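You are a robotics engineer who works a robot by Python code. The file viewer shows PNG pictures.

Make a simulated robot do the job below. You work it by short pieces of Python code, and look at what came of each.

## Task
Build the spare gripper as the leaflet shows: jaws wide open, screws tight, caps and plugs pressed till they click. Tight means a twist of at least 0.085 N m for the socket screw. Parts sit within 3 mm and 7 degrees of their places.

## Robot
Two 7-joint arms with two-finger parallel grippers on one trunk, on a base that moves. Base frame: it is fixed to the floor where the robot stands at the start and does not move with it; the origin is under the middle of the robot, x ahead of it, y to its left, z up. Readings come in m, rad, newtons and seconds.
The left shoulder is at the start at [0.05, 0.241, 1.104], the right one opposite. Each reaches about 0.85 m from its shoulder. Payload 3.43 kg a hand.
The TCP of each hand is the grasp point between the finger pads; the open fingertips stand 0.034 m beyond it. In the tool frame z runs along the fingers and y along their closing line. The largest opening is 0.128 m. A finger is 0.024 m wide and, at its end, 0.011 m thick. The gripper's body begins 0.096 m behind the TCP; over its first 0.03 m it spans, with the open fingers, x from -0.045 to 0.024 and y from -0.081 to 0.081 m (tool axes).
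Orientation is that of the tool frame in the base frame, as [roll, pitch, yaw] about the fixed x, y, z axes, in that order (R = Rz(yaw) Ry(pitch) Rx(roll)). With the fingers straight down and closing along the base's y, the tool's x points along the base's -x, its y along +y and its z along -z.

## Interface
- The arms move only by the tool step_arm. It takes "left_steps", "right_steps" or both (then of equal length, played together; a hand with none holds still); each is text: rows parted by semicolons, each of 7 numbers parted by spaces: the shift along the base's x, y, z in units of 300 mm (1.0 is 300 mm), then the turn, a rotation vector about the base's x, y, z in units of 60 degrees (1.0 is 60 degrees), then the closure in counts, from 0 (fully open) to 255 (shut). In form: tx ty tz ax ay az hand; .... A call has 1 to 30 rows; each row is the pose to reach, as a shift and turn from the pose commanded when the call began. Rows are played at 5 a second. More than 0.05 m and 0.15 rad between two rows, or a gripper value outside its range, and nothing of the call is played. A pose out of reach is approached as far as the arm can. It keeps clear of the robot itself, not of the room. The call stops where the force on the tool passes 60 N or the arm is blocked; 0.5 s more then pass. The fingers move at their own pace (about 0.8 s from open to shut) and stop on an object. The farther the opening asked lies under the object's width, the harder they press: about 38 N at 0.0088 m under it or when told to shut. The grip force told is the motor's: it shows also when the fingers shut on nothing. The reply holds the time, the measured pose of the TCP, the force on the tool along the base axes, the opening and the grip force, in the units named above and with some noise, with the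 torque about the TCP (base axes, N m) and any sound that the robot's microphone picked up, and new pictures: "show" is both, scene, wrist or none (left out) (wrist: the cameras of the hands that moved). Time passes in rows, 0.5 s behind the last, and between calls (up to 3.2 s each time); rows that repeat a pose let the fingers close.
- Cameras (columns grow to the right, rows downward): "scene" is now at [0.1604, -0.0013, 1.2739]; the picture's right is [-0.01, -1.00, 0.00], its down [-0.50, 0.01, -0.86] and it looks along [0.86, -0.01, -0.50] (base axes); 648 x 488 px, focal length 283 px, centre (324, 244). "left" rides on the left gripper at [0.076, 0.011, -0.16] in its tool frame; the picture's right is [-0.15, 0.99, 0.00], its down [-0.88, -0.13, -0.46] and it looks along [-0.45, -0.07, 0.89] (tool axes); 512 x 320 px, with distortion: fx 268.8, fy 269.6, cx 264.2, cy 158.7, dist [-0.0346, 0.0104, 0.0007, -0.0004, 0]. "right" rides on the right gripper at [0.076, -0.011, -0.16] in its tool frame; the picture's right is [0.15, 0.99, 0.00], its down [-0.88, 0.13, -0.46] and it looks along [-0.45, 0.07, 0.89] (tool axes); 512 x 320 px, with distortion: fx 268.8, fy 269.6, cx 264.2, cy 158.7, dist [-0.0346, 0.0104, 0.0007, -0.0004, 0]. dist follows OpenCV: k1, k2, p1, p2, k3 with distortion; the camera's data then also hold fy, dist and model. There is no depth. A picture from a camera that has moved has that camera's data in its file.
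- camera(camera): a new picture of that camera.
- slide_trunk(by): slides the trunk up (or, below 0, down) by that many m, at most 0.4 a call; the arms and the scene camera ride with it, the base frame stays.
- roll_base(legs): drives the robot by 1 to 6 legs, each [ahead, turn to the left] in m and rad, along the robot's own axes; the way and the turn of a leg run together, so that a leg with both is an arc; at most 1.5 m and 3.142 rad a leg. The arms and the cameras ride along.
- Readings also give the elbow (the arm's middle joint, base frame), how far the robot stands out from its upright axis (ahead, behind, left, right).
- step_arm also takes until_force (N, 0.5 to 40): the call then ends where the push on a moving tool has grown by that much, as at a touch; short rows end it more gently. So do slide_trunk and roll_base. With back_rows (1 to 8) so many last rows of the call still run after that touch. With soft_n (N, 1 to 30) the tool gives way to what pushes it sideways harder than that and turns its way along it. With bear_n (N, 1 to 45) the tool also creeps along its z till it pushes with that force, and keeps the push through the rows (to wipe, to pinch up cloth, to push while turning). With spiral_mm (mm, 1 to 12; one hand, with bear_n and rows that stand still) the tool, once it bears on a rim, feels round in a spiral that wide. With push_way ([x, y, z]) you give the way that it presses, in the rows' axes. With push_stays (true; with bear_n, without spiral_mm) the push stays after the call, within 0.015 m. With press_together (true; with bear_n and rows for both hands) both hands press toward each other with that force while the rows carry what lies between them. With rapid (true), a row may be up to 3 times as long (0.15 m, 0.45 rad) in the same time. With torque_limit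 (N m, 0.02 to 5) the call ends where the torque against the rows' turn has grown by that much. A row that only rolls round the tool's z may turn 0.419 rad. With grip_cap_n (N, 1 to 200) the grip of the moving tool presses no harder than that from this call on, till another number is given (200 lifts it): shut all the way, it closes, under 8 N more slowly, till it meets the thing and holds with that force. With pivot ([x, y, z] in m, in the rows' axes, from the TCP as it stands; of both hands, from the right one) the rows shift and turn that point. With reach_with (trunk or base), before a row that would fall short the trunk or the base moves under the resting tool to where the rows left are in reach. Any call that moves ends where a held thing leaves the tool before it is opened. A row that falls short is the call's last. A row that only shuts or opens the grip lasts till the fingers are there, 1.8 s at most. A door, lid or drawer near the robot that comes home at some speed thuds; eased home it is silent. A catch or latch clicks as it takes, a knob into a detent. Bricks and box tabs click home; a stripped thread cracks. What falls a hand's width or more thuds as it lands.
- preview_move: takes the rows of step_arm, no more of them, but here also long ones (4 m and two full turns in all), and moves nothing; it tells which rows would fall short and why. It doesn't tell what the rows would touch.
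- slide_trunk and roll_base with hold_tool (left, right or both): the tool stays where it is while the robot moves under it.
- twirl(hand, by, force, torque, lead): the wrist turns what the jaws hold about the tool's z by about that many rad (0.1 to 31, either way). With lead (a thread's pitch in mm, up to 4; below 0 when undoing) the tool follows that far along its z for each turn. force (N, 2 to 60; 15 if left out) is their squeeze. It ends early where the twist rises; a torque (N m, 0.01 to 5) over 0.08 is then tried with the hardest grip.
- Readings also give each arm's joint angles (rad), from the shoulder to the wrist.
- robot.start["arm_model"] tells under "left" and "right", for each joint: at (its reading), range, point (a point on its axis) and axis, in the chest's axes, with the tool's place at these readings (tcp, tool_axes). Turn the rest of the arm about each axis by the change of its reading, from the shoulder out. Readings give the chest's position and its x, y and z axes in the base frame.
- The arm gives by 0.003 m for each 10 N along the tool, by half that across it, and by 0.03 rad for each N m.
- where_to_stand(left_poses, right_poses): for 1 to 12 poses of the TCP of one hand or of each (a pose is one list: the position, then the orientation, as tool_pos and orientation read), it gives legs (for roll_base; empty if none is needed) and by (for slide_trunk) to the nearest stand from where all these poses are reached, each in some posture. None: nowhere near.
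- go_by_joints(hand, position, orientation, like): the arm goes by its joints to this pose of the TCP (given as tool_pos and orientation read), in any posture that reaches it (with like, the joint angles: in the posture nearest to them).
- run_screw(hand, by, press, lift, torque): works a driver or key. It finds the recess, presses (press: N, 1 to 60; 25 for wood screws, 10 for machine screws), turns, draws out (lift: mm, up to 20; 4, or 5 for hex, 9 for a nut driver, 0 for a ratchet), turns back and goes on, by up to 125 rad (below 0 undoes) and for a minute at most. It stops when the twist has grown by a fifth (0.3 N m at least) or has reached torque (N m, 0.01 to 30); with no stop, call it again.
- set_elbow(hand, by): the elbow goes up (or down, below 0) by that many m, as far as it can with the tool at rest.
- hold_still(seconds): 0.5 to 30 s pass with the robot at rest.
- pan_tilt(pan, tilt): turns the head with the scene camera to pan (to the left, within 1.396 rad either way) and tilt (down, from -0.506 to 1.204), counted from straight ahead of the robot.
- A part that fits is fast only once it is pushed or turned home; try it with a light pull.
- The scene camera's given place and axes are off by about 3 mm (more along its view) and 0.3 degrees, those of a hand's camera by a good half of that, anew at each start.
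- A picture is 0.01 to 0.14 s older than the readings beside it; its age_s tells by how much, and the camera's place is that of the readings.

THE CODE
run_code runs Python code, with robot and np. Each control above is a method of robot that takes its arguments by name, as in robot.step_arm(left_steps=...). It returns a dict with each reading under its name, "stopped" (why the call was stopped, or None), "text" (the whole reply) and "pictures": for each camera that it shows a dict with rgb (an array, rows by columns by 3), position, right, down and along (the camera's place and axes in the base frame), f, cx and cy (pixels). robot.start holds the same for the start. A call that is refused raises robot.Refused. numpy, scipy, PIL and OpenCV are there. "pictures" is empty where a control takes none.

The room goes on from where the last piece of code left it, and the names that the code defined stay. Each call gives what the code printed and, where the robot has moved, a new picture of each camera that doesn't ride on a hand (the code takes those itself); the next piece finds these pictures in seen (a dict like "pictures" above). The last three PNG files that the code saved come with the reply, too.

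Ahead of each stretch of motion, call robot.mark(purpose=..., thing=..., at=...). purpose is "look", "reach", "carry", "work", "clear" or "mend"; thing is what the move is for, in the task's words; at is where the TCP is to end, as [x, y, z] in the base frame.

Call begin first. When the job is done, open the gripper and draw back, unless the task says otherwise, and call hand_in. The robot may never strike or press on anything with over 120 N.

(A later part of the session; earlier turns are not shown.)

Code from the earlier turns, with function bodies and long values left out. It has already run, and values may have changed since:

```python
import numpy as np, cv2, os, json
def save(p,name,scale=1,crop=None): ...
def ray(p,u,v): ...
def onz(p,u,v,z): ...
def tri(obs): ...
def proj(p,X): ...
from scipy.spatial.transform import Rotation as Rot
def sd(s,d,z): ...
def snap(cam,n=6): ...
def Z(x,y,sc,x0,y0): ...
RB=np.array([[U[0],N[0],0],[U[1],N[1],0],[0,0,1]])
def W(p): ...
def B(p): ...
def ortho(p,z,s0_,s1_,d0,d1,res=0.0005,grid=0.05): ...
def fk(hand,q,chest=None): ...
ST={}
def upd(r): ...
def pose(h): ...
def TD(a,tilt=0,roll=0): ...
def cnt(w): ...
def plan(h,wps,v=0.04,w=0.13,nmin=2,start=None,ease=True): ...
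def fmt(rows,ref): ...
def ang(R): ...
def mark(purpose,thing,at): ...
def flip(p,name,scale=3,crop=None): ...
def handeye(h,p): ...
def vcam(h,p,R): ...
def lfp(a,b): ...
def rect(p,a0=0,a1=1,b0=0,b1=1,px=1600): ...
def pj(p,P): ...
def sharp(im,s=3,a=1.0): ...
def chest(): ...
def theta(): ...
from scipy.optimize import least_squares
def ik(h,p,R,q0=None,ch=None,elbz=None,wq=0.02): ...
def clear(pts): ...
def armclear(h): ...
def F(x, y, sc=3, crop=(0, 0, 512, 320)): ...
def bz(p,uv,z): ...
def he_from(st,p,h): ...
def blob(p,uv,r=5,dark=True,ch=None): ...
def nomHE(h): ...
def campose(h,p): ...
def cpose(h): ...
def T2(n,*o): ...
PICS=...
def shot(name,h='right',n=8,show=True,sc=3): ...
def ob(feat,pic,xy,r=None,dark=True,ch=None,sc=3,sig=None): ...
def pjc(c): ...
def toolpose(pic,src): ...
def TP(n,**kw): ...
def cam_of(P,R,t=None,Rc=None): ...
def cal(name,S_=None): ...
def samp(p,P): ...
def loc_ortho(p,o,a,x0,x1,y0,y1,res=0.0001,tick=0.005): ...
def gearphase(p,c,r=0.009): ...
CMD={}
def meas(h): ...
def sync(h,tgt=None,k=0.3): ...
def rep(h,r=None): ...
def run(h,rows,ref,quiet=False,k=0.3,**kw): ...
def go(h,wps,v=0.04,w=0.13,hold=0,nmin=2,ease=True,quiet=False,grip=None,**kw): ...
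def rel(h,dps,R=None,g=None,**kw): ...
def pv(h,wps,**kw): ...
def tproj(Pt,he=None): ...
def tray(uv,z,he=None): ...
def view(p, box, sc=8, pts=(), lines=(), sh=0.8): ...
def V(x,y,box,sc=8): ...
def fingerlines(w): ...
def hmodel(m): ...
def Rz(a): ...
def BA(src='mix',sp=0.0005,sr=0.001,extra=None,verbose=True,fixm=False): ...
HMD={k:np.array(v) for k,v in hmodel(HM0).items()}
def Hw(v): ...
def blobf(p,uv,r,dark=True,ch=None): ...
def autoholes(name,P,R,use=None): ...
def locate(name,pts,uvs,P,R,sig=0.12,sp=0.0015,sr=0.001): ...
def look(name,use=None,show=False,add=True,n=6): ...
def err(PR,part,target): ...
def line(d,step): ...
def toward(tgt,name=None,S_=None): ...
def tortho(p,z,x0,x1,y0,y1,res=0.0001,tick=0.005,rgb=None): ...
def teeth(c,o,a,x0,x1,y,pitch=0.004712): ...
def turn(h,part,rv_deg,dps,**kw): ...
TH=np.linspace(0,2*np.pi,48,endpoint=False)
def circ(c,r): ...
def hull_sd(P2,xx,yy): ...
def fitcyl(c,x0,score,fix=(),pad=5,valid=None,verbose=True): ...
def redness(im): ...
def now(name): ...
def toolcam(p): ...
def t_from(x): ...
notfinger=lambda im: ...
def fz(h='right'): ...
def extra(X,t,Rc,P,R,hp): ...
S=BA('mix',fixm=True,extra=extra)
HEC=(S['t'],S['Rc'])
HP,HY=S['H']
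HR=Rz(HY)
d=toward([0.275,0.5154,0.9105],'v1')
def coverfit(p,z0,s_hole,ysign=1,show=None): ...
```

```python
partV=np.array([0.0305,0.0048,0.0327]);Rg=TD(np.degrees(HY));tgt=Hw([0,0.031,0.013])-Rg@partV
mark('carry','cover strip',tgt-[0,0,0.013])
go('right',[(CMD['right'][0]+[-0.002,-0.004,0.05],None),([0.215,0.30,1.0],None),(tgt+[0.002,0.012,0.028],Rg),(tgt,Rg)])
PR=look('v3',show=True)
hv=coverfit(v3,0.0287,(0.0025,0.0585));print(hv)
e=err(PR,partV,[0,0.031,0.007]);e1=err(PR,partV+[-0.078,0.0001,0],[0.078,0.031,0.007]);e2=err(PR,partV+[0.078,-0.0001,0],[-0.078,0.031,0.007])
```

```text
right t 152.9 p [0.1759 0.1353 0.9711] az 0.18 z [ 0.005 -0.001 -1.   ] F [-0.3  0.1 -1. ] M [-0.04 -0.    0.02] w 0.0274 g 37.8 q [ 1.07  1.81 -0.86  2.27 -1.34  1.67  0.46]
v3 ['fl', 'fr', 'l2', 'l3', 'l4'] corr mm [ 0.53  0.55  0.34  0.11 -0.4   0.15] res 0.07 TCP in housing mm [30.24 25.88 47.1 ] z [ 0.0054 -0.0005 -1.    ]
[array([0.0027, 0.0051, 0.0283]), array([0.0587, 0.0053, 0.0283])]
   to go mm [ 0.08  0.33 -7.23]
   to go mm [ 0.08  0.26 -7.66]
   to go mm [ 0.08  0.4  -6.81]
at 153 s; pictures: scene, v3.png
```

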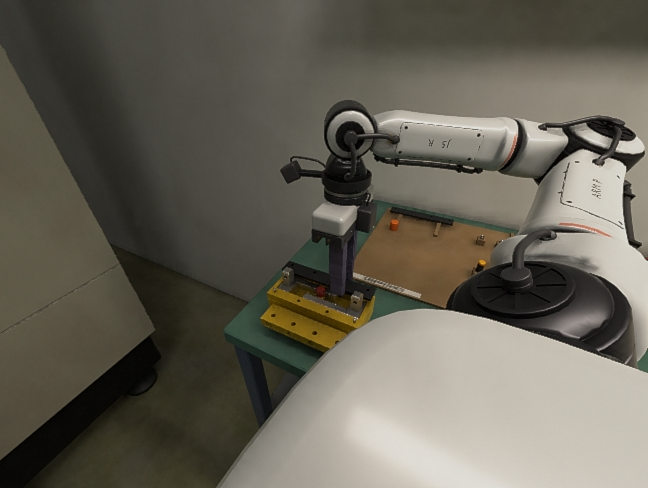

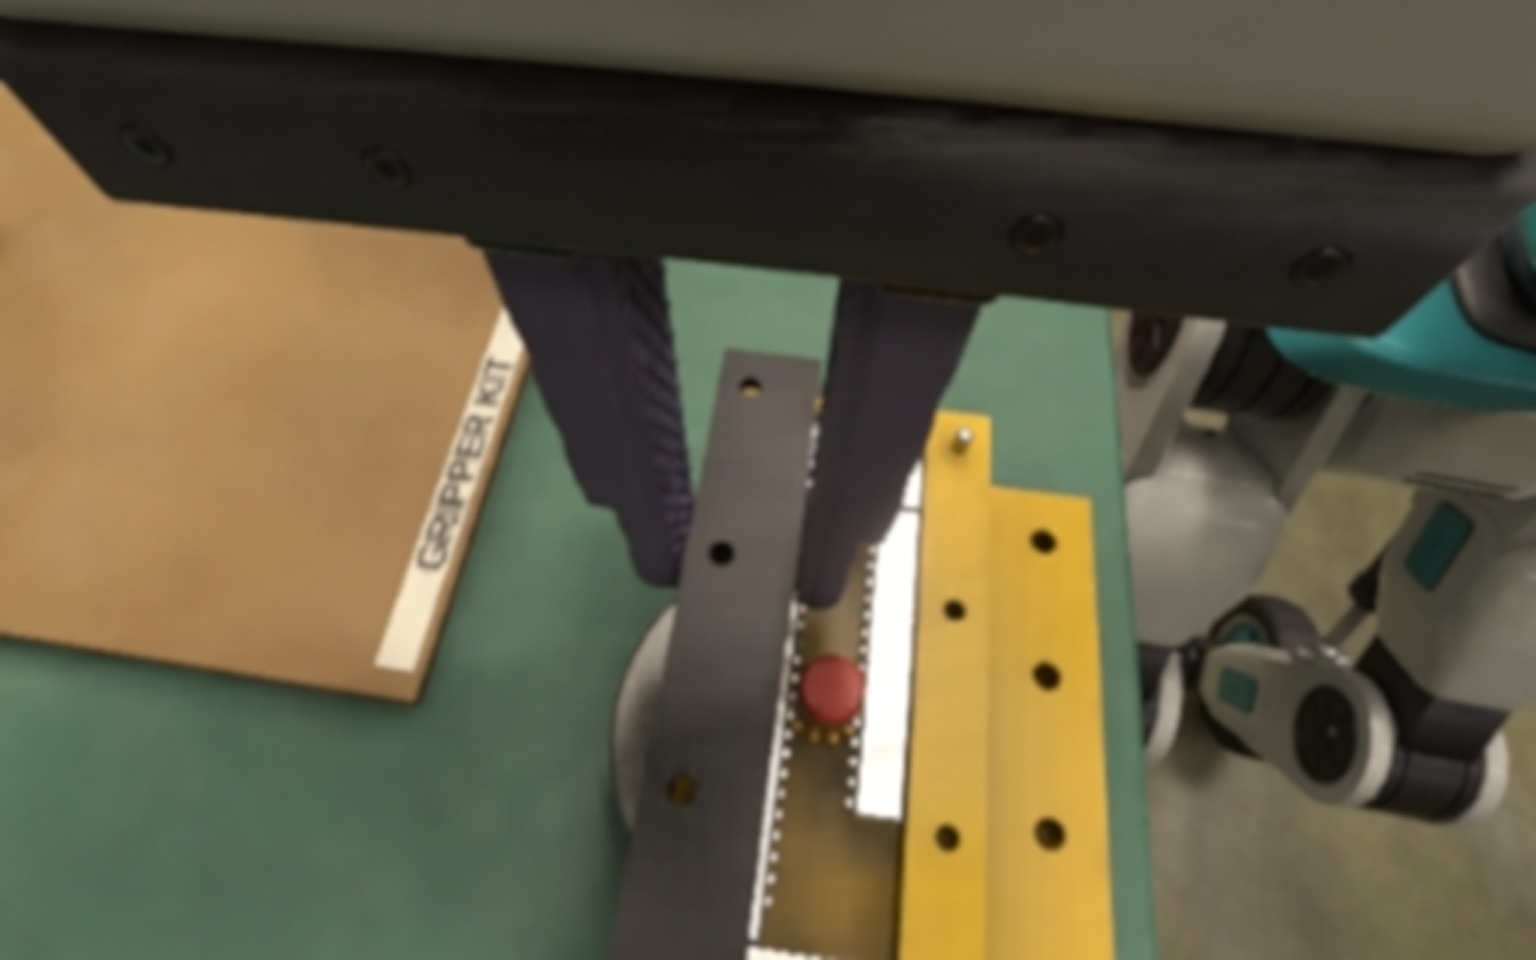

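```python
c=np.array([0.0001,0.0002,0])
zs=[0.0025,0.005,0.0065,0.008,0.0095,0.011,0.0125,0.014,0.0155,0.017,0.0185]
r=rel('right',[c+[0,0,-z] for z in zs],until_force=5)
PR=look('v4');e=err(PR,partV,[0,0.031,0.0]);print(coverfit(v4,0.0287,(0.0025,0.0585)))
save(view(v4,(560,300,1120,960),5),'a.png')
s=snap('scene');save(sharp(cv2.resize(s['rgb'][240:360,250:390],None,fx=8,fy=8,interpolation=cv2.INTER_CUBIC),8,0.5),'b.png')
```

```text
right t 155.2 p [0.1762 0.1365 0.9581] az 0.23 z [-0.001 -0.002 -1.   ] F [ 1.  -1.1  0.5] M [ 0.01 -0.03  0.01] w 0.0274 g 38.0 q [ 1.05  1.83 -0.89  2.29 -1.36  1.62  0.45]
   >> stopped in row 9 (right hand): the force on the tool changed by as much as was asked; the commanded pose now lies on the row's line, as far along as the tool got
v4 ['fl', 'fr', 'l2', 'l3', 'l4'] corr mm [ 0.37  0.04  0.63  0.12 -0.28  0.2 ] res 0.05 TCP in housing mm [30.42 26.57 34.41] z [-0.0004 -0.002  -1.    ]
   to go mm [ 0.09 -0.28 -1.71]
[array([0.0023, 0.0051, 0.0292]), array([0.0583, 0.0053, 0.0292])]
at 155 s; pictures: scene, a.png, b.png
```

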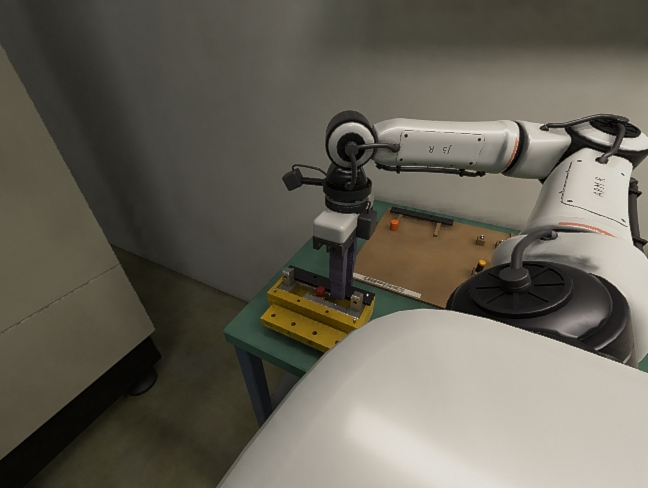

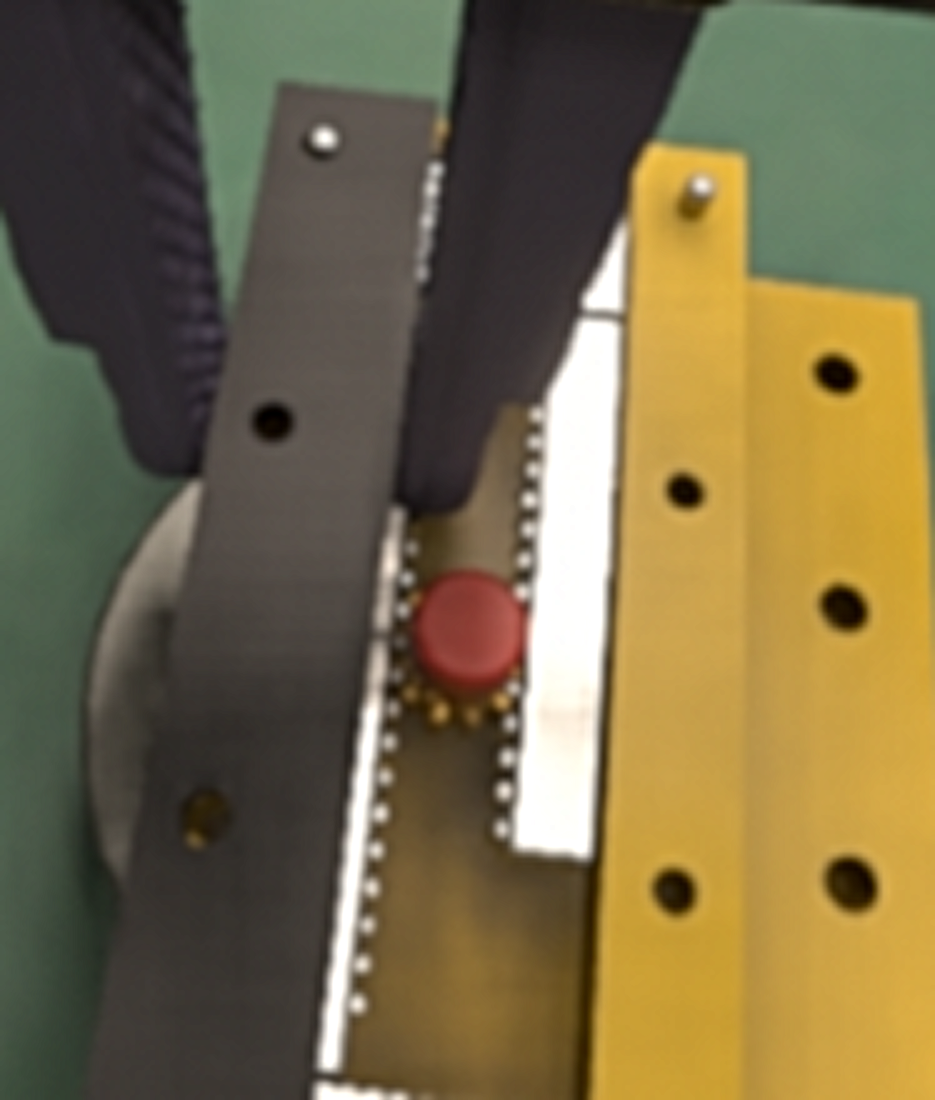

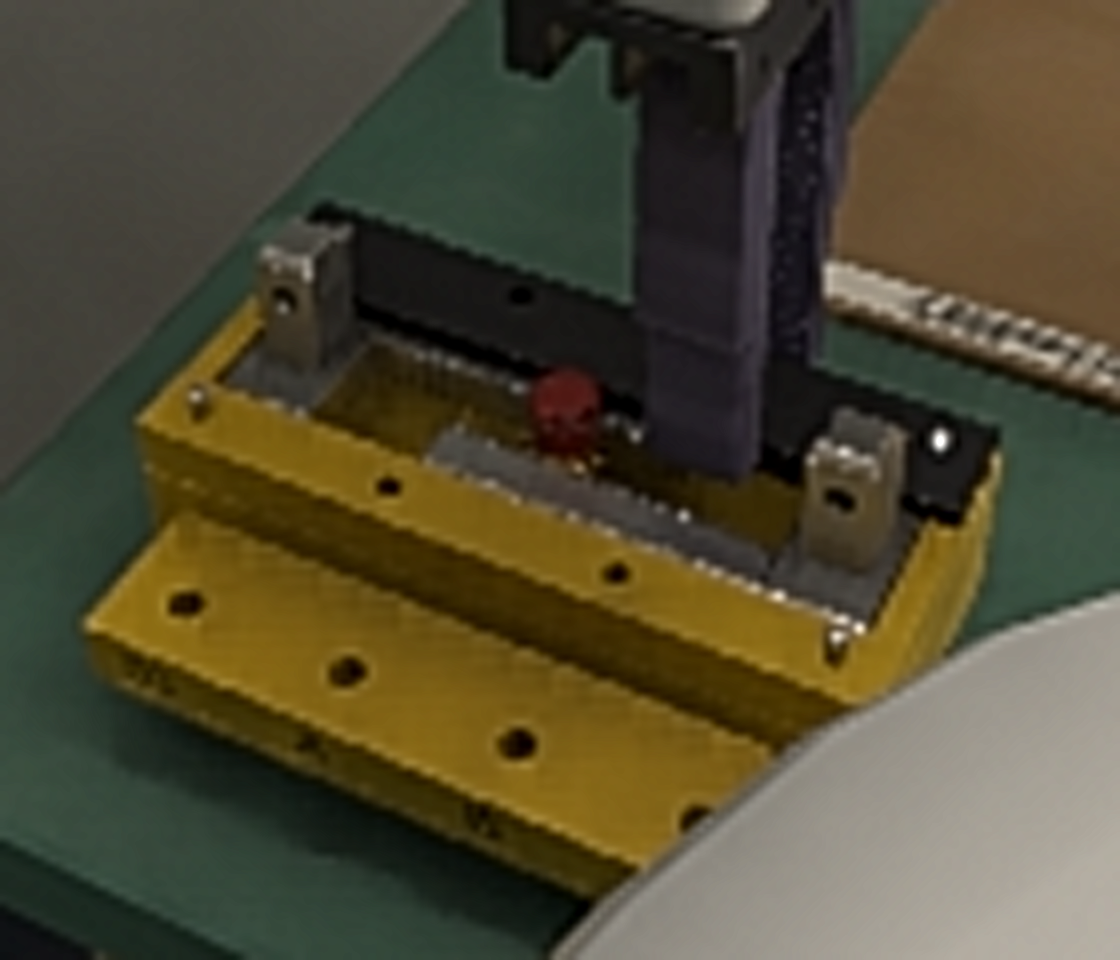

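```python
mark('clear','cover strip',[0.176,0.14,1.0])
r=rel('right',[[0,0,0],[0,0,0.012],[0,0.002,0.035]],g=[cnt(0.035),cnt(0.035),cnt(0.037)],quiet=True)
PR=look('v5');save(view(v5,(560,300,1120,960),5),'a.png')
Rf=Rot.from_euler('x',6.5,degrees=True).as_matrix()@TD(0)
gp=np.array([0.2745,0.5669,0.8757])-Rf@[0,0,0.034];print(gp)
wv=[([0.22,0.32,1.01],None),(gp-Rf[:,2]*0.065+[0,-0.012,0],Rf),(gp-Rf[:,2]*0.035,Rf,cnt(0.039))]
pv('right',wv+[(gp,Rf)])
print(ik('right',gp,Rf,[0.96,1.73,-1.14,0.8,-1.39,1.52,-0.98])[:2])
```

```text
v5 ['fl', 'fr', 'l2', 'l3', 'l4'] corr mm [ 0.4  -0.    0.77  0.1  -0.21  0.19] res 0.05 TCP in housing mm [30.26 29.74 69.03] z [ 0.0067 -0.0015 -1.    ]
[0.2745 0.5631 0.9095]
16 rows: every row is in reach
(array([ 1.0494,  1.5879, -1.0224,  0.5353, -1.6406,  1.4902, -1.1052]), np.float64(5.333375527679787e-05))
at 157 s; pictures: scene, a.png
```

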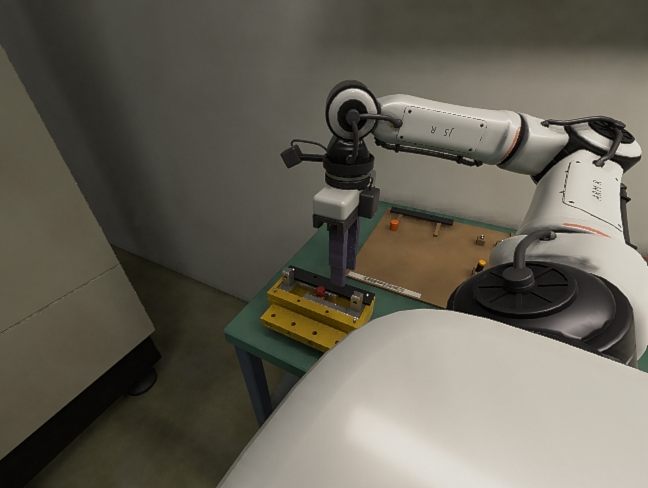

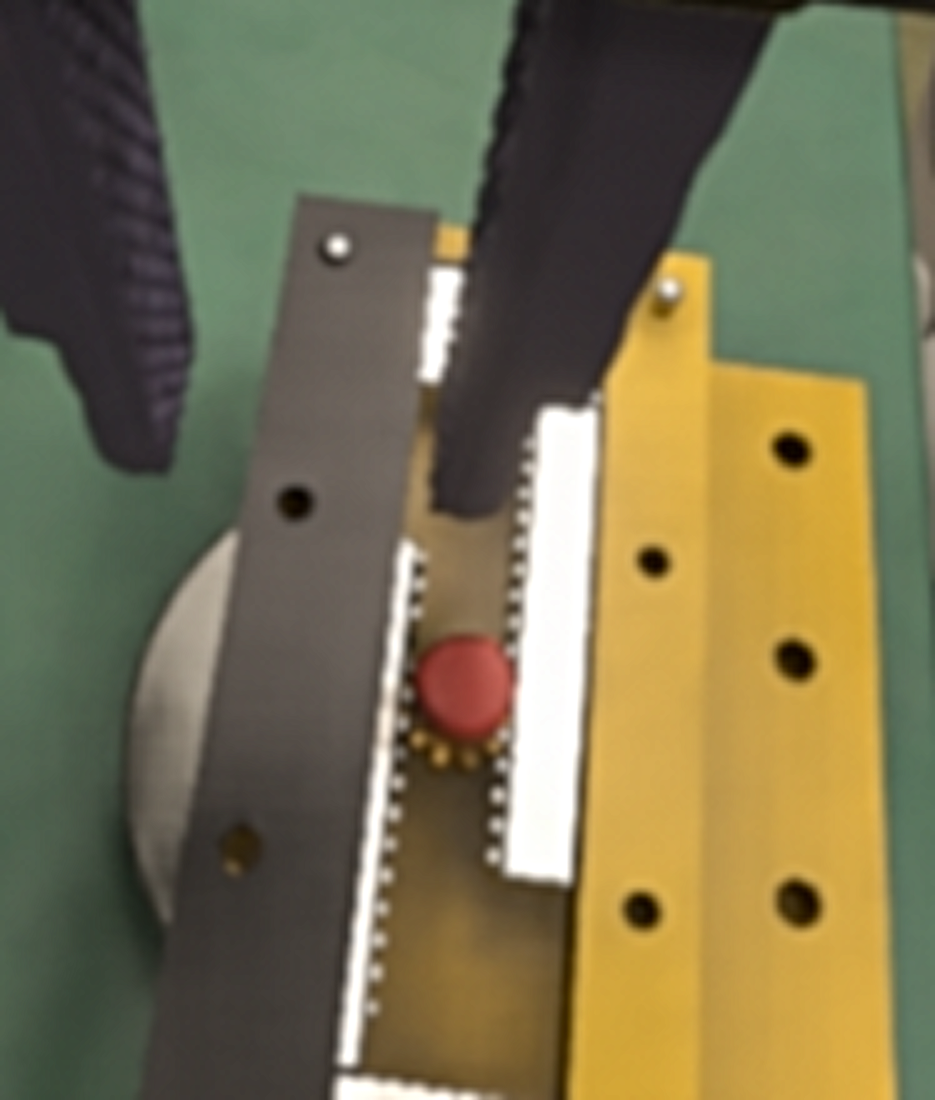

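```python
mark('reach','cover strip',gp)
go('right',wv)
shot('v6');
P,R=meas('right');c=dict(cam_of(P,R),rgb=v6['rgb'])
uv=[blobf(v6,pj(c,W(S['X'][k]))[0],6) for k in('cf3','cf2')]
P2,R2,x,e=locate('v6',[S['X']['cf3'],S['X']['cf2']],uv,P,R,sp=0.0008);print(x*1e3,e,P2,gp-P2)
```

```text
right t 161.2 p [0.2755 0.5579 0.9447] az -0.12 z [ 0.008  0.113 -0.994] F [-0.7  0.   0. ] M [-0.   -0.03  0.03] w 0.0393 g 0.0 q [ 0.89  1.62 -0.72  0.59 -1.76  1.6  -1.08]
v6 cam-derived [0.2751 0.5573 0.9453] az -0.13 [ 0.0083  0.1131 -0.9936]
[-0.2237  0.8025  0.0173  0.0705  0.0144  0.045 ] [[ 0.0249 -0.0042]
 [-0.0093  0.0015]] [0.2753 0.5587 0.9448] [-0.0008  0.0044 -0.0353]
at 161 s; pictures: scene, v6.png
```

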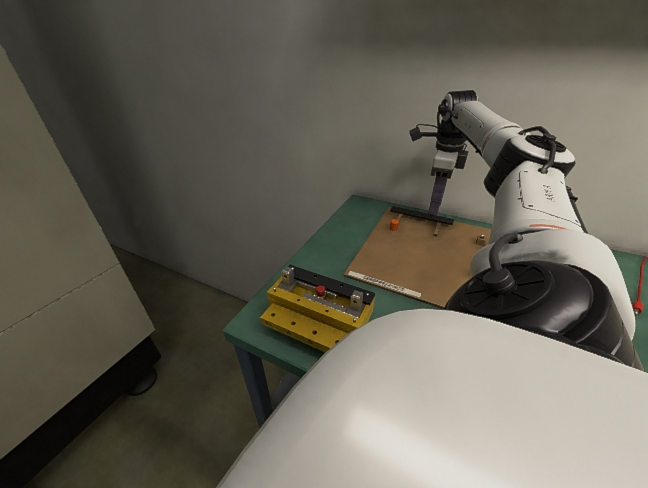

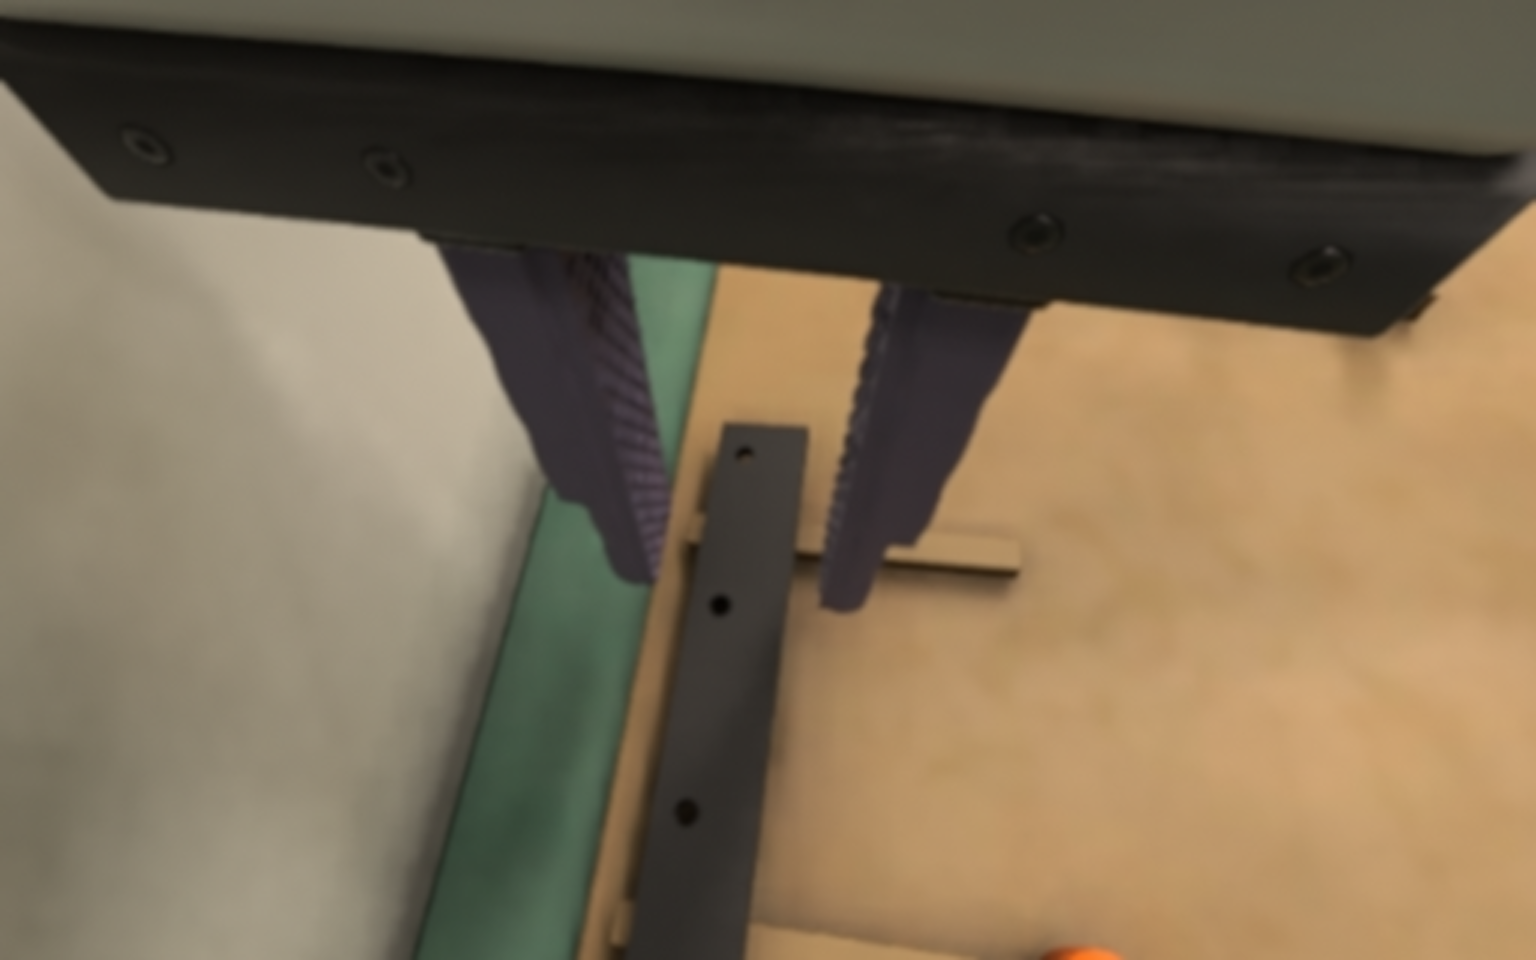

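```python
d=gp-P2+[-0.0005,0,0]
r=go('right',[(CMD['right'][0]+d,Rf)],v=0.014,grip=255)
shot('v7',show=False)
P,R=meas('right');hv=coverfit(v7,0.0287,(0.003,0.059));print(hv,[P+R@h for h in hv])
c=dict(cam_of(P,R),rgb=v7['rgb'])
save(loc_ortho(c,P+R@hv[0],0,-0.07,0.07,-0.03,0.02,res=0.000125),'a.png')
```

```text
right t 163.1 p [0.2742 0.5637 0.9094] az -0.08 z [ 0.008  0.114 -0.993] F [0.5 0.7 0.3] M [-0.01 -0.03  0.01] w 0.028 g 37.7 q [ 0.84  1.58 -0.81  0.53 -1.66  1.5  -1.1 ]
v7 cam-derived [0.2741 0.5633 0.9087] az -0.05 [ 0.0077  0.1147 -0.9934]
[array([0.002 , 0.0053, 0.0281]), array([0.058 , 0.0052, 0.0281])] [array([0.2724, 0.5721, 0.8821]), array([0.2164, 0.5722, 0.8817])]
at 163 s; pictures: scene, a.png
```

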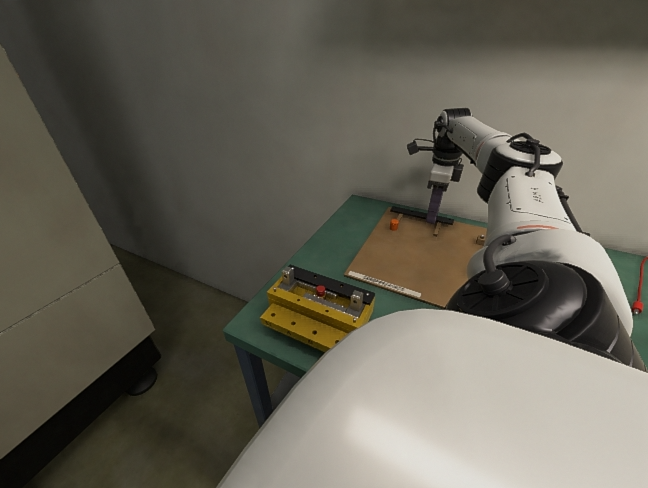

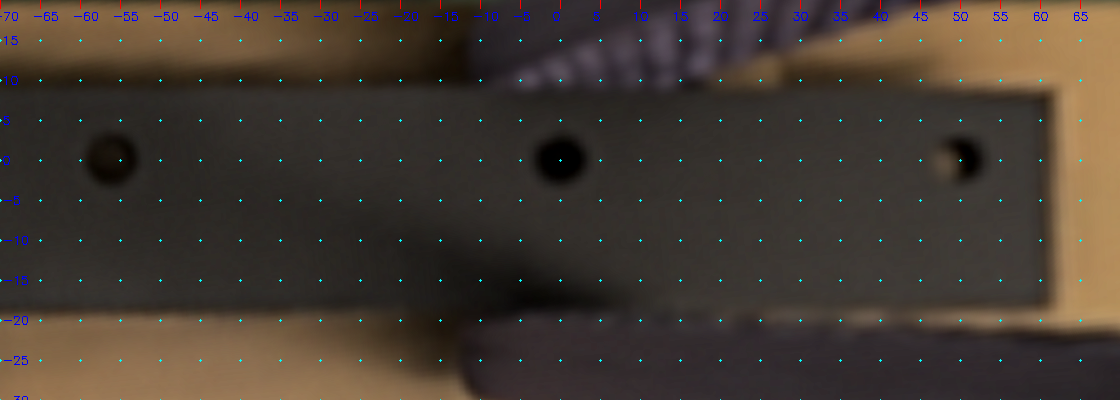

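```python
h0,h1_=[P+R@h for h in hv];cyaw=np.arctan2(h0[1]-h1_[1],h0[0]-h1_[0]);Rv=R.copy()
partW=R.T@(np.r_[((h0+h1_)/2)[:2],(h0[2]+h1_[2])/2-0.006]-P);exW=R.T@Rz(cyaw)[:,0];print(partW,exW)
Rg=Rz(np.pi+HY-cyaw)@Rv;tgt=Hw([0,-0.031,0.014])-Rg@partW
mark('carry','cover strip',tgt-[0,0,0.014])
wv=[(CMD['right'][0]+[0,-0.014,0.05],None),([0.26,0.42,1.0],Rz(0.3)@Rv),([0.20,0.25,1.012],Rz(1.5)@Rv),([0.125,0.105,1.012],Rz(2.95)@Rv),(tgt+[0,0,0.028],Rg),(tgt,Rg)]
pv('right',wv)
```

```text
[0.0301 0.0045 0.034 ] [-1.      0.0011  0.008 ]
35 rows: right hand would fall short: row 29, 30 (row 29: joint 2, 7 at its end (1 is at the shoulder); short by 0.002 m and 0.122 rad; another posture of the arm reaches the last pose; with reach_with the robot looks for a place from which the rows are in reach)
at 163 s; pictures: scene
```

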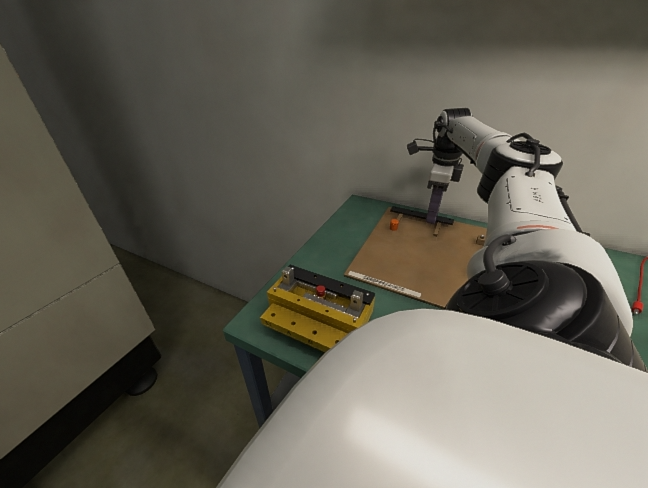

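```python
def iktrace(h,wps,every=3,q=None,**kw):
    rows,ref=plan(h,wps,start=CMD[h],**kw)
    for i,(p,R,g) in enumerate(rows):
        q,e,pts=ik(h,p,R,q)
        if i%every==0 or i==len(rows)-1: print(i,p,np.round(q,2),round(e,4),pts[3])
    return q
iktrace('right',wv,4)
up=(CMD['right'][0]+[0,-0.014,0.05],None)
for mid in ([([0.22,0.42,0.99],Rz(0.2)@Rv),([0.13,0.27,1.003],Rz(1.2)@Rv),([0.112,0.11,1.003],Rz(2.8)@Rv)],
            [([0.24,0.42,0.98],Rz(0.5)@Rv),([0.16,0.27,1.003],Rz(1.7)@Rv),([0.117,0.10,1.003],Rz(3.05)@Rv)]):
    pv('right',[up]+mid+wv[-2:])
print(tgt)
```

```text
0 [0.2737 0.5617 0.9224] [ 0.86  1.6  -0.78  0.56 -1.69  1.53 -1.09] 0.0 [0.3945 0.2605 1.1394]
4 [0.2669 0.4711 0.9913] [ 1.    1.96 -1.01  1.25 -1.46  1.57 -0.88] 0.0 [0.487  0.238  1.1959]
8 [0.2493 0.3733 1.0047] [ 1.09  2.12 -1.03  1.7  -1.39  1.57 -0.95] 0.0 [0.5298 0.2166 1.2081]
12 [0.2277 0.3117 1.0098] [ 1.14  2.12 -1.    1.89 -1.35  1.59 -1.19] 0.0 [0.5357 0.2148 1.2028]
16 [0.2047 0.2606 1.0119] [ 1.18  2.07 -0.96  2.   -1.31  1.62 -1.45] 0.0 [0.5251 0.2227 1.1933]
20 [0.1825 0.2125 1.012 ] [ 1.2   1.98 -0.91  2.08 -1.28  1.66 -1.71] 0.0 [0.502  0.2353 1.1817]
24 [0.1596 0.1696 1.012 ] [ 1.21  1.84 -0.87  2.11 -1.26  1.71 -1.96] 0.0 [0.4642 0.2495 1.1669]
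28 [0.1375 0.1294 1.012 ] [ 1.22  1.66 -0.83  2.12 -1.27  1.79 -2.22] 0.0 [0.4145 0.2592 1.1485]
32 [0.1169 0.0879 1.003 ] [ 1.23  1.47 -0.83  2.12 -1.29  1.85 -2.47] 0.0 [0.3598 0.2592 1.1289]
34 [0.1166 0.0872 0.9719] [ 1.16  1.51 -0.88  2.15 -1.34  1.75 -2.53] 0.0 [0.3697 0.26   1.1291]
36 rows: right hand would fall short: row 29, 30 (row 29: joint 2, 7 at its end (1 is at the shoulder); short by 0.001 m and 0.122 rad; another posture of the arm reaches the last pose; with reach_with the robot looks for a place from which the rows are in reach)
33 rows: right hand would fall short: row 29, 30 (row 29: joint 2, 7 at its end (1 is at the shoulder); short by 0.002 m and 0.122 rad; another posture of the arm reaches the last pose; with reach_with the robot looks for a place from which the rows are in reach)
[0.1166 0.0872 0.9719]
at 163 s; pictures: scene
```

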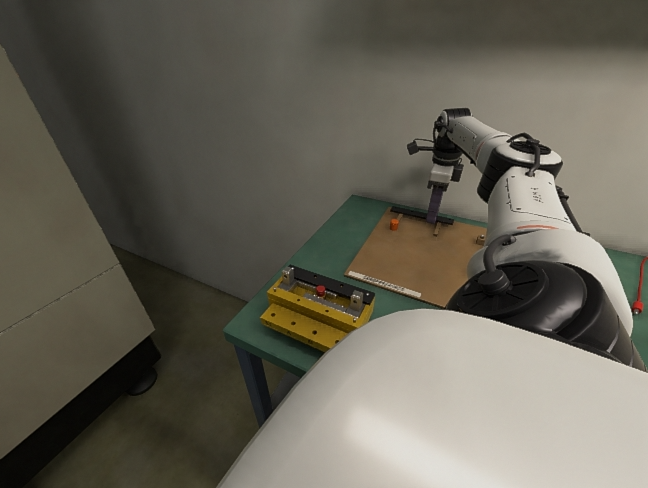

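```python
def fmt(rows,ref):
    out=[];prev=np.zeros(3)
    for p,R,g in rows:
        d=RB@(p-ref[0])/0.3;v=Rot.from_matrix(R@ref[1].T).as_rotvec();n=np.linalg.norm(v)
        if n>1e-6:
            v=min([v*(1+k*2*np.pi/n) for k in(-1,0,1)],key=lambda u:np.linalg.norm(u-prev))
        prev=v;rv=RB@v/(np.pi/3)
        out.append(' '.join('%.5f'%x for x in (*d,*rv))+' %d'%round(g))
    return '; '.join(out)
wv=[up,([0.24,0.42,0.99],Rz(0.5)@Rv),([0.16,0.27,1.008],Rz(1.7)@Rv),([0.118,0.10,1.006],Rz(3.05)@Rv),(tgt+[0,0,0.018],Rg),(tgt,Rg)]
pv('right',wv,w=0.14)
```

```text
31 rows: every row is in reach
at 163 s; pictures: scene
```

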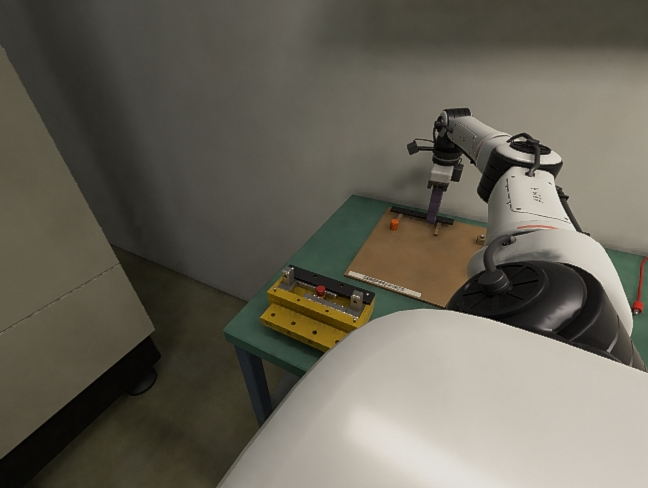

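```python
wv[-2]=(tgt+[0,0,0.027],Rg)
go('right',wv[:-1],w=0.14,quiet=True)
PR=look('v8',show=True)
def coverErr(PR,z):
    return [err(PR,partW+exW*x,[-x,-0.031,z]) for x in(0,0.078,-0.078)]
print(coverfit(v8,0.0281,(0.002,0.058)))
E=coverErr(PR,0.011)
```

```text
no holes
[array([0.0017, 0.0059, 0.0242]), array([0.0577, 0.0073, 0.0242])]
   to go mm [ -0.2   -0.3  -30.72]
   to go mm [ -0.2   -0.55 -30.76]
   to go mm [ -0.2   -0.05 -30.69]
at 170 s; pictures: scene, v8.png
```

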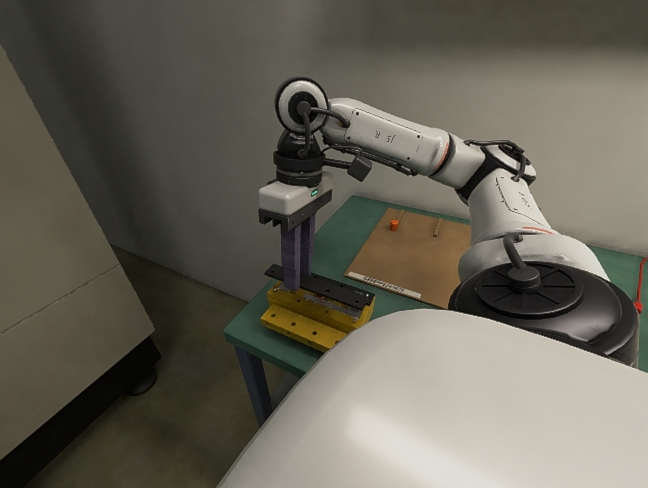

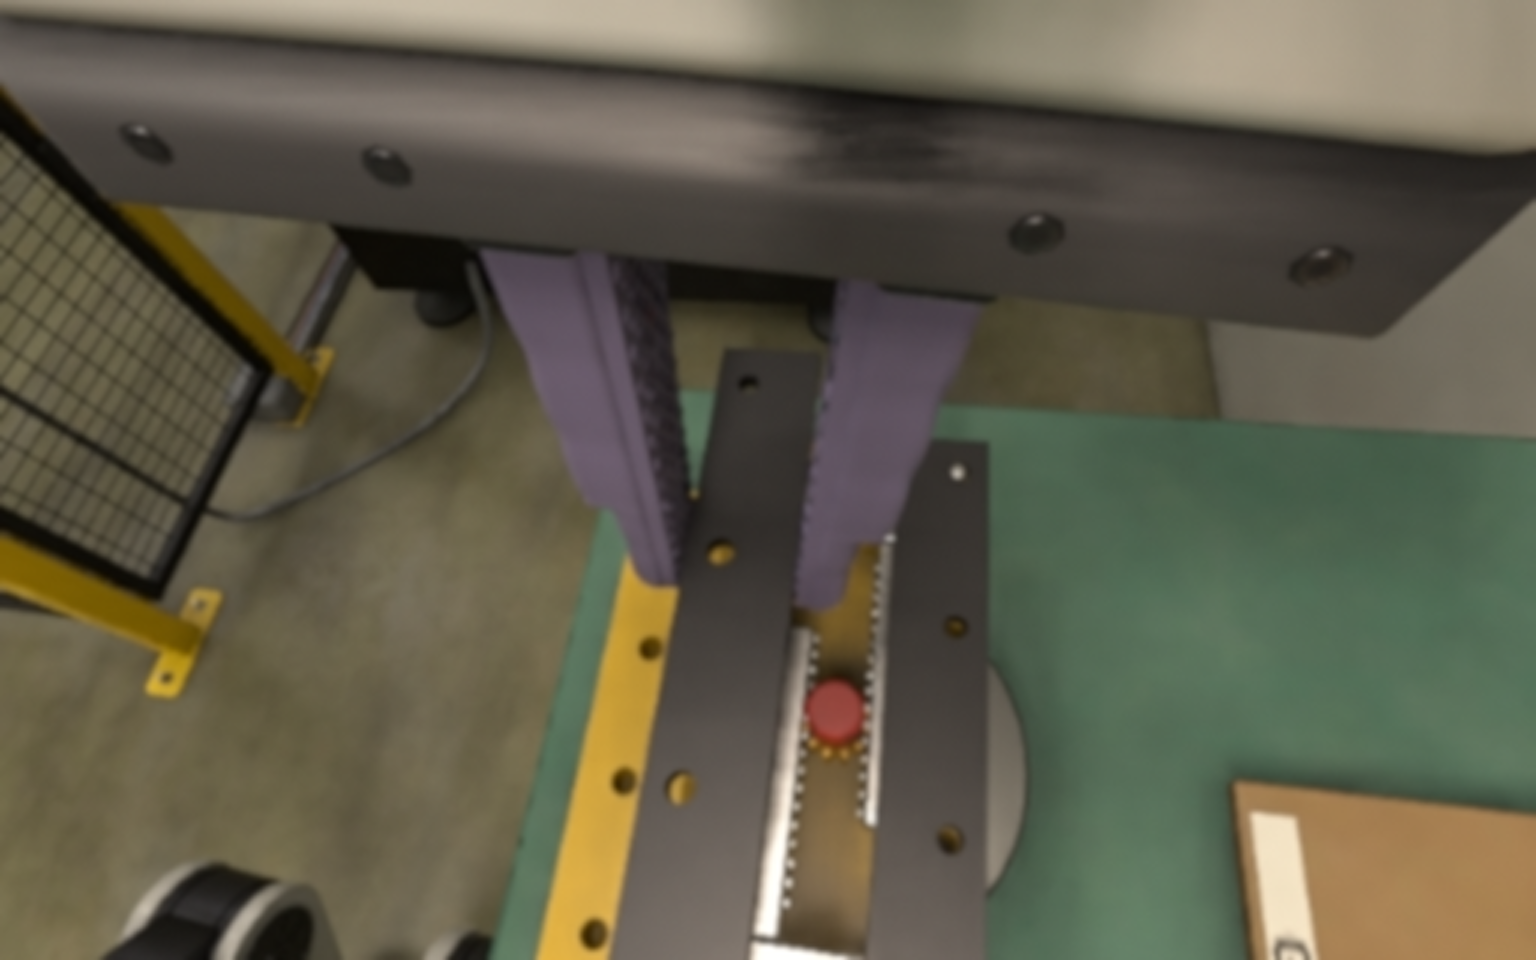

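```python
def rimfit(c,X,r,n=(0,0,1),it=3,out=1.5,ang=None,verbose=False):
    """centre (bench frame, in the hole's plane) of a round hole near X"""
    X=np.array(X,float);n=np.array(n,float);e1=np.cross(n,[0,1,0] if abs(n[1])<0.9 else [1,0,0]);e1/=np.linalg.norm(e1);e2=np.cross(n,e1)
    th=TH if ang is None else ang;D=np.cos(th)[:,None]*e1+np.sin(th)[:,None]*e2;rr=np.linspace(0.3,out,49)*r
    for _ in range(it):
        I=samp(c,X+D[:,None,:]*rr[None,:,None]);ref=I[:,-4:].mean(1);med=np.median(ref,0)
        dist=np.linalg.norm(I-ref[:,None],axis=2);E=[];w=[]
        for i in range(len(th)):
            if np.linalg.norm(ref[i]-med)>0.22*np.linalg.norm(med)+6: continue
            m=dist[i][rr>0.55*r].max()
            if m<12: continue
            j=np.where(dist[i]>m/2)[0].max()
            if j>=len(rr)-1: continue
            t=(dist[i,j]-m/2)/(dist[i,j]-dist[i,j+1]);q=rr[j]+t*(rr[1]-rr[0]);E.append([q*np.cos(th[i]),q*np.sin(th[i])]);w.append(min(1,m/40))
        if len(E)<0.45*len(th): return None
        E=np.array(E);w=np.array(w)
        s=least_squares(lambda x:np.r_[w*(np.linalg.norm(E-x[:2],axis=1)-x[2])*1e3,(x[2]-r)*1e3],[0,0,r],loss='cauchy',f_scale=0.12,x_scale=1e-3)
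        X=X+s.x[0]*e1+s.x[1]*e2
    rms=np.median(np.abs(s.fun))
    if verbose: print('rim',X,'r %.2f'%(s.x[2]*1e3),'n',len(E),'mad %.2f'%rms)
    return X if rms<0.2 and abs(s.x[2]-r)<0.25*r else None
FEAT={k:(HMD[k],0.0036) for k in('l1','l2','l3','l4')}
FEAT.update({'fl':(HMD['fl'],0.0026),'fr':(HMD['fr'],0.0026),'cbl':(np.array([-0.028,0.031,0.006]),0.003),'cbr':(np.array([0.028,0.031,0.006]),0.003)})
def hidden(X,P,R,w,margin=0.004):
    """is the line of sight to X blocked by the fingers or the gripper's body?"""
    x=R.T@(X-P);t=HEC[0];L=t+(x-t)*np.linspace(0,1,120)[:,None]
    th=np.where(L[:,2]>0.008,0.013,0.024)
    f=(abs(L[:,0])<0.012+margin)&(L[:,2]<0.034+margin)&(abs(L[:,1])>w/2-margin)&(abs(L[:,1])<w/2+th+margin)
    b=(L[:,0]<0.024+margin)&(L[:,2]<-0.096+margin)&(abs(L[:,1])<0.07)
    return bool((f|b).any())
def look(name,use=None,show=False,n=6,new=True,verbose=False,skip=()):
    if new: p=snap('right',n);PICS[name]=(p,dict(ST));globals()[name]=p;PICS[name][1]['meas']=meas('right')
    p=PICS[name][0];P,R=PICS[name][1].get('meas') or meas('right');P2,R2=P,R
    if show: flip(p,name+'.png',3)
    for it in range(2):
        c=dict(cam_of(P2,R2),rgb=p['rgb']);o={}
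        for k,(v,r) in FEAT.items():
            if (use is not None and k not in use) or k in skip: continue
            X=Hw(v);uv=pj(c,W(X))[0]
            if not(7<uv[0]<505 and 7<uv[1]<313) or hidden(X,P2,R2,PICS[name][1]['right_width']): continue
            Y=rimfit(c,X,r,verbose=verbose and it==1)
            if Y is not None and np.linalg.norm(Y-X)<0.003: o[k]=pj(c,W(Y))[0]
        if len(o)<2: print('too few holes',list(o));return P,R
        P2,R2,x,e=locate(name,[Hw(FEAT[k][0]) for k in o],list(o.values()),P,R,sp=0.001)
    PICS[name][1]['fit']=(P2,R2);PICS[name][1]['o']=o
    print(name,list(o),'corr mm',np.round(x*1e3,2),'res',np.round(np.abs(e).max(1),2),'TCP in housing mm',np.round(HR.T@(P2-HP)*1e3,2),'z',np.round(R2[:,2],4))
    return P2,R2
PR=look('v8',new=False,verbose=True,skip=('fl','fr'))
c=dict(cam_of(*PR),rgb=v8['rgb'])
for x in(0.028,-0.028,0.078):
    X=PR[0]+PR[1]@(partW+exW*x)+[0,0,0.006];Y=rimfit(c,X,0.003 if abs(x)<0.05 else 0.0027,verbose=True)
    if Y is not None: print('   in-hand shift mm',np.round((Y-X)*1e3,2))
E=coverErr(PR,0.011)
```

```text
rim [0.1258 0.0468 0.9004] r 3.70 n 41 mad 0.04
rim [0.1677 0.0469 0.9004] r 3.73 n 45 mad 0.05
rim [0.2094 0.0469 0.9004] r 3.79 n 46 mad 0.05
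rim [0.1182 0.1408 0.9304] r 3.34 n 48 mad 0.06
rim [0.1738 0.1411 0.9304] r 3.36 n 48 mad 0.07
v8 ['l2', 'l3', 'l4', 'cbl', 'cbr'] corr mm [ 0.18 -0.04 -1.16  0.29  0.99 -0.98] res [0.27 0.18 0.16 0.06 0.51] TCP in housing mm [-29.35 -22.31  74.12] z [-0.0094 -0.1106 -0.9938]
rim [0.1185 0.0789 0.9709] r 3.30 n 43 mad 0.08
   in-hand shift mm [-0.2  -0.23  0.  ]
rim [0.1748 0.0785 0.9709] r 3.30 n 48 mad 0.07
   in-hand shift mm [ 0.1  -0.58  0.  ]
rim [0.0686 0.0789 0.971 ] r 2.72 n 39 mad 0.03
   in-hand shift mm [-0.14 -0.27  0.  ]
   to go mm [ -0.35  -0.24 -29.53]
   to go mm [ -0.35  -0.57 -29.64]
   to go mm [ -0.35   0.09 -29.42]
at 170 s; pictures: none, as the robot has not moved
```

```python
FEAT['cbl']=(FEAT['cbl'][0],0.0033);FEAT['cbr']=(FEAT['cbr'][0],0.0033)
for k in('l1','l2','l3','l4'): FEAT[k]=(FEAT[k][0],0.0037)
e=np.array([-0.0003,0.0002,-0.0295])
r=turn('right',partW,np.array([0,0,0.3]),[e*0.3,e*0.65,e*0.9,e])
def inhand(PR,name):
    c=dict(cam_of(*PR),rgb=PICS[name][0]['rgb']);o=[]
    for x in(0.078,0.028,-0.028):
        X=PR[0]+PR[1]@(partW+exW*x)+[0,0,0.006];Y=rimfit(c,X,0.0033 if abs(x)<0.05 else 0.0027)
        if Y is not None: o.append(HR.T@(Y-HP));print('   hole',x,np.round(o[-1]*1e3,2))
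    return c
PR=look('v9',skip=('fl','fr'));c=inhand(PR,'v9')
save(np.vstack([loc_ortho(c,Hw([0,0,z]),np.degrees(HY),-0.095,0.07,y0,y1,res=0.000125) for z,y0,y1 in((0.006,0.005,0.045),(HR.T@(PR[0]+PR[1]@partW-HP))[2:].tolist() and (float((PR[0]+PR[1]@partW-HP)[2])+0.006,-0.045,-0.005))]),'a.png')
```

```text
right t 170.8 p [0.1164 0.0877 0.9697] az -179.59 z [-0.007 -0.113 -0.994] F [ 0.3 -0.2 -0.8] M [-0.02  0.02 -0.04] w 0.028 g 38.3 q [ 1.06  1.51 -0.8   2.15 -1.36  1.74 -2.54]
v9 ['l2', 'l3', 'cbl', 'cbr'] corr mm [-0.29 -0.26 -1.17  0.33  0.78 -1.86] res [0.16 0.1  0.1  0.35] TCP in housing mm [-30.23 -22.32  44.2 ] z [-0.0082 -0.1123 -0.9936]
   hole 0.078 [-78.35 -31.05  16.71]
   hole 0.028 [-28.53 -30.94  16.66]
   hole -0.028 [ 27.64 -30.8   16.61]
at 171 s; pictures: scene, a.png
```

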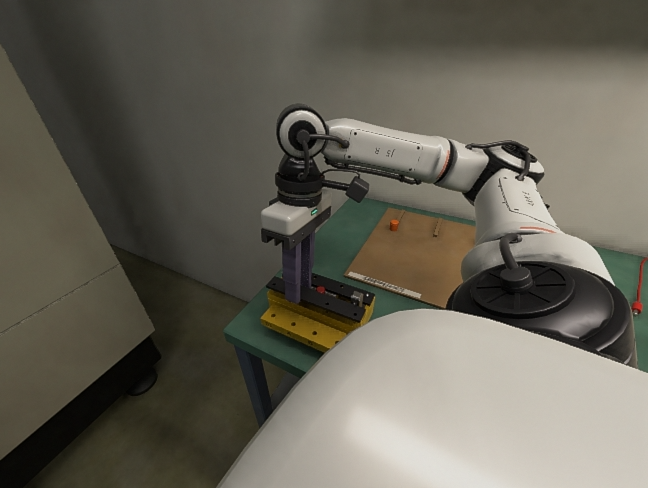

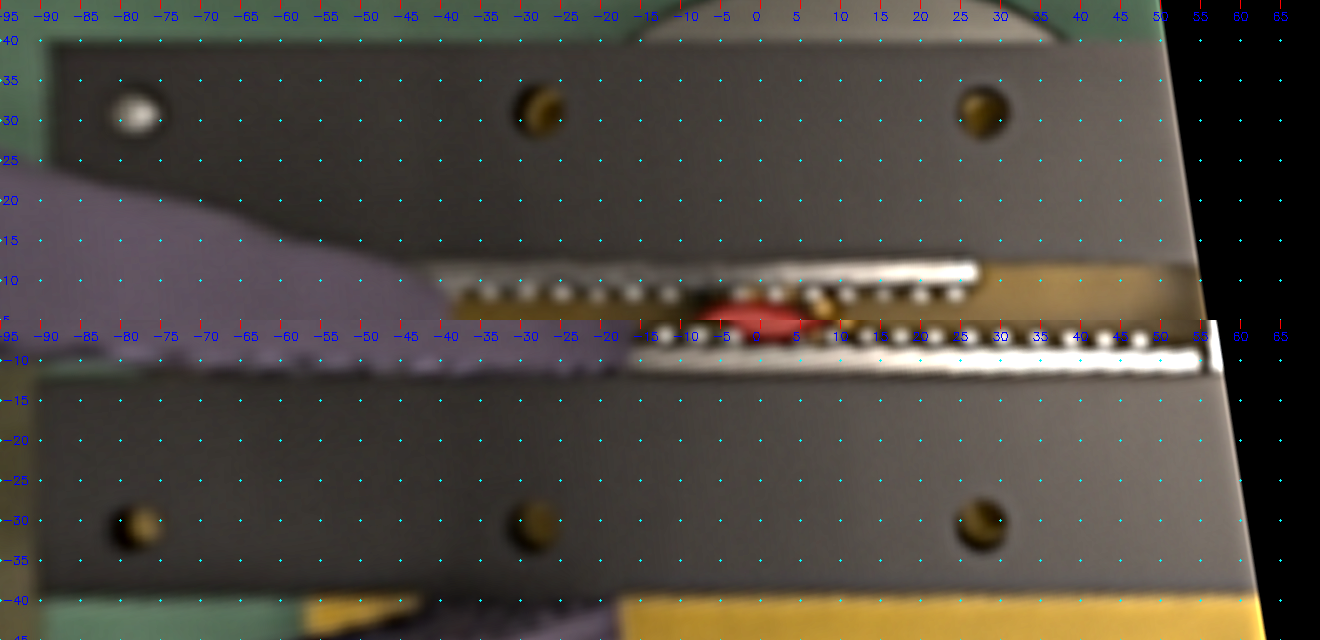

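```python
c=np.array([0.0003,-0.0001,0])
zs=[0.002,0.0035,0.005,0.0065,0.008,0.0095,0.011,0.0125,0.014,0.0155]
r=rel('right',[c+[0,0,-z] for z in zs],until_force=5)
PR=look('v10',skip=('fl','fr'));c=inhand(PR,'v10')
save(view(v10,(560,300,1120,960),5),'a.png')
```

```text
right t 173.2 p [0.1149 0.0882 0.9598] az -179.89 z [-0.009 -0.112 -0.994] F [ 0.5 -1.2 -0.3] M [-0.02  0.04 -0.1 ] w 0.028 g 38.4 q [ 1.04  1.52 -0.81  2.16 -1.37  1.7  -2.54]
   >> stopped in row 10 (right hand): the force on the tool changed by as much as was asked; the commanded pose now lies on the row's line, as far along as the tool got
v10 ['l2', 'l3', 'cbl', 'cbr'] corr mm [ 1.   -0.92 -1.22  0.43  0.77 -1.01] res [0.15 0.15 0.18 0.68] TCP in housing mm [-30.49 -22.5   34.21] z [-0.0095 -0.112  -0.9937]
   hole 0.078 [-78.21 -30.33   6.76]
   hole 0.028 [-28.78 -31.05   6.67]
   hole -0.028 [ 27.2  -31.15   6.57]
at 173 s; pictures: scene, a.png
```

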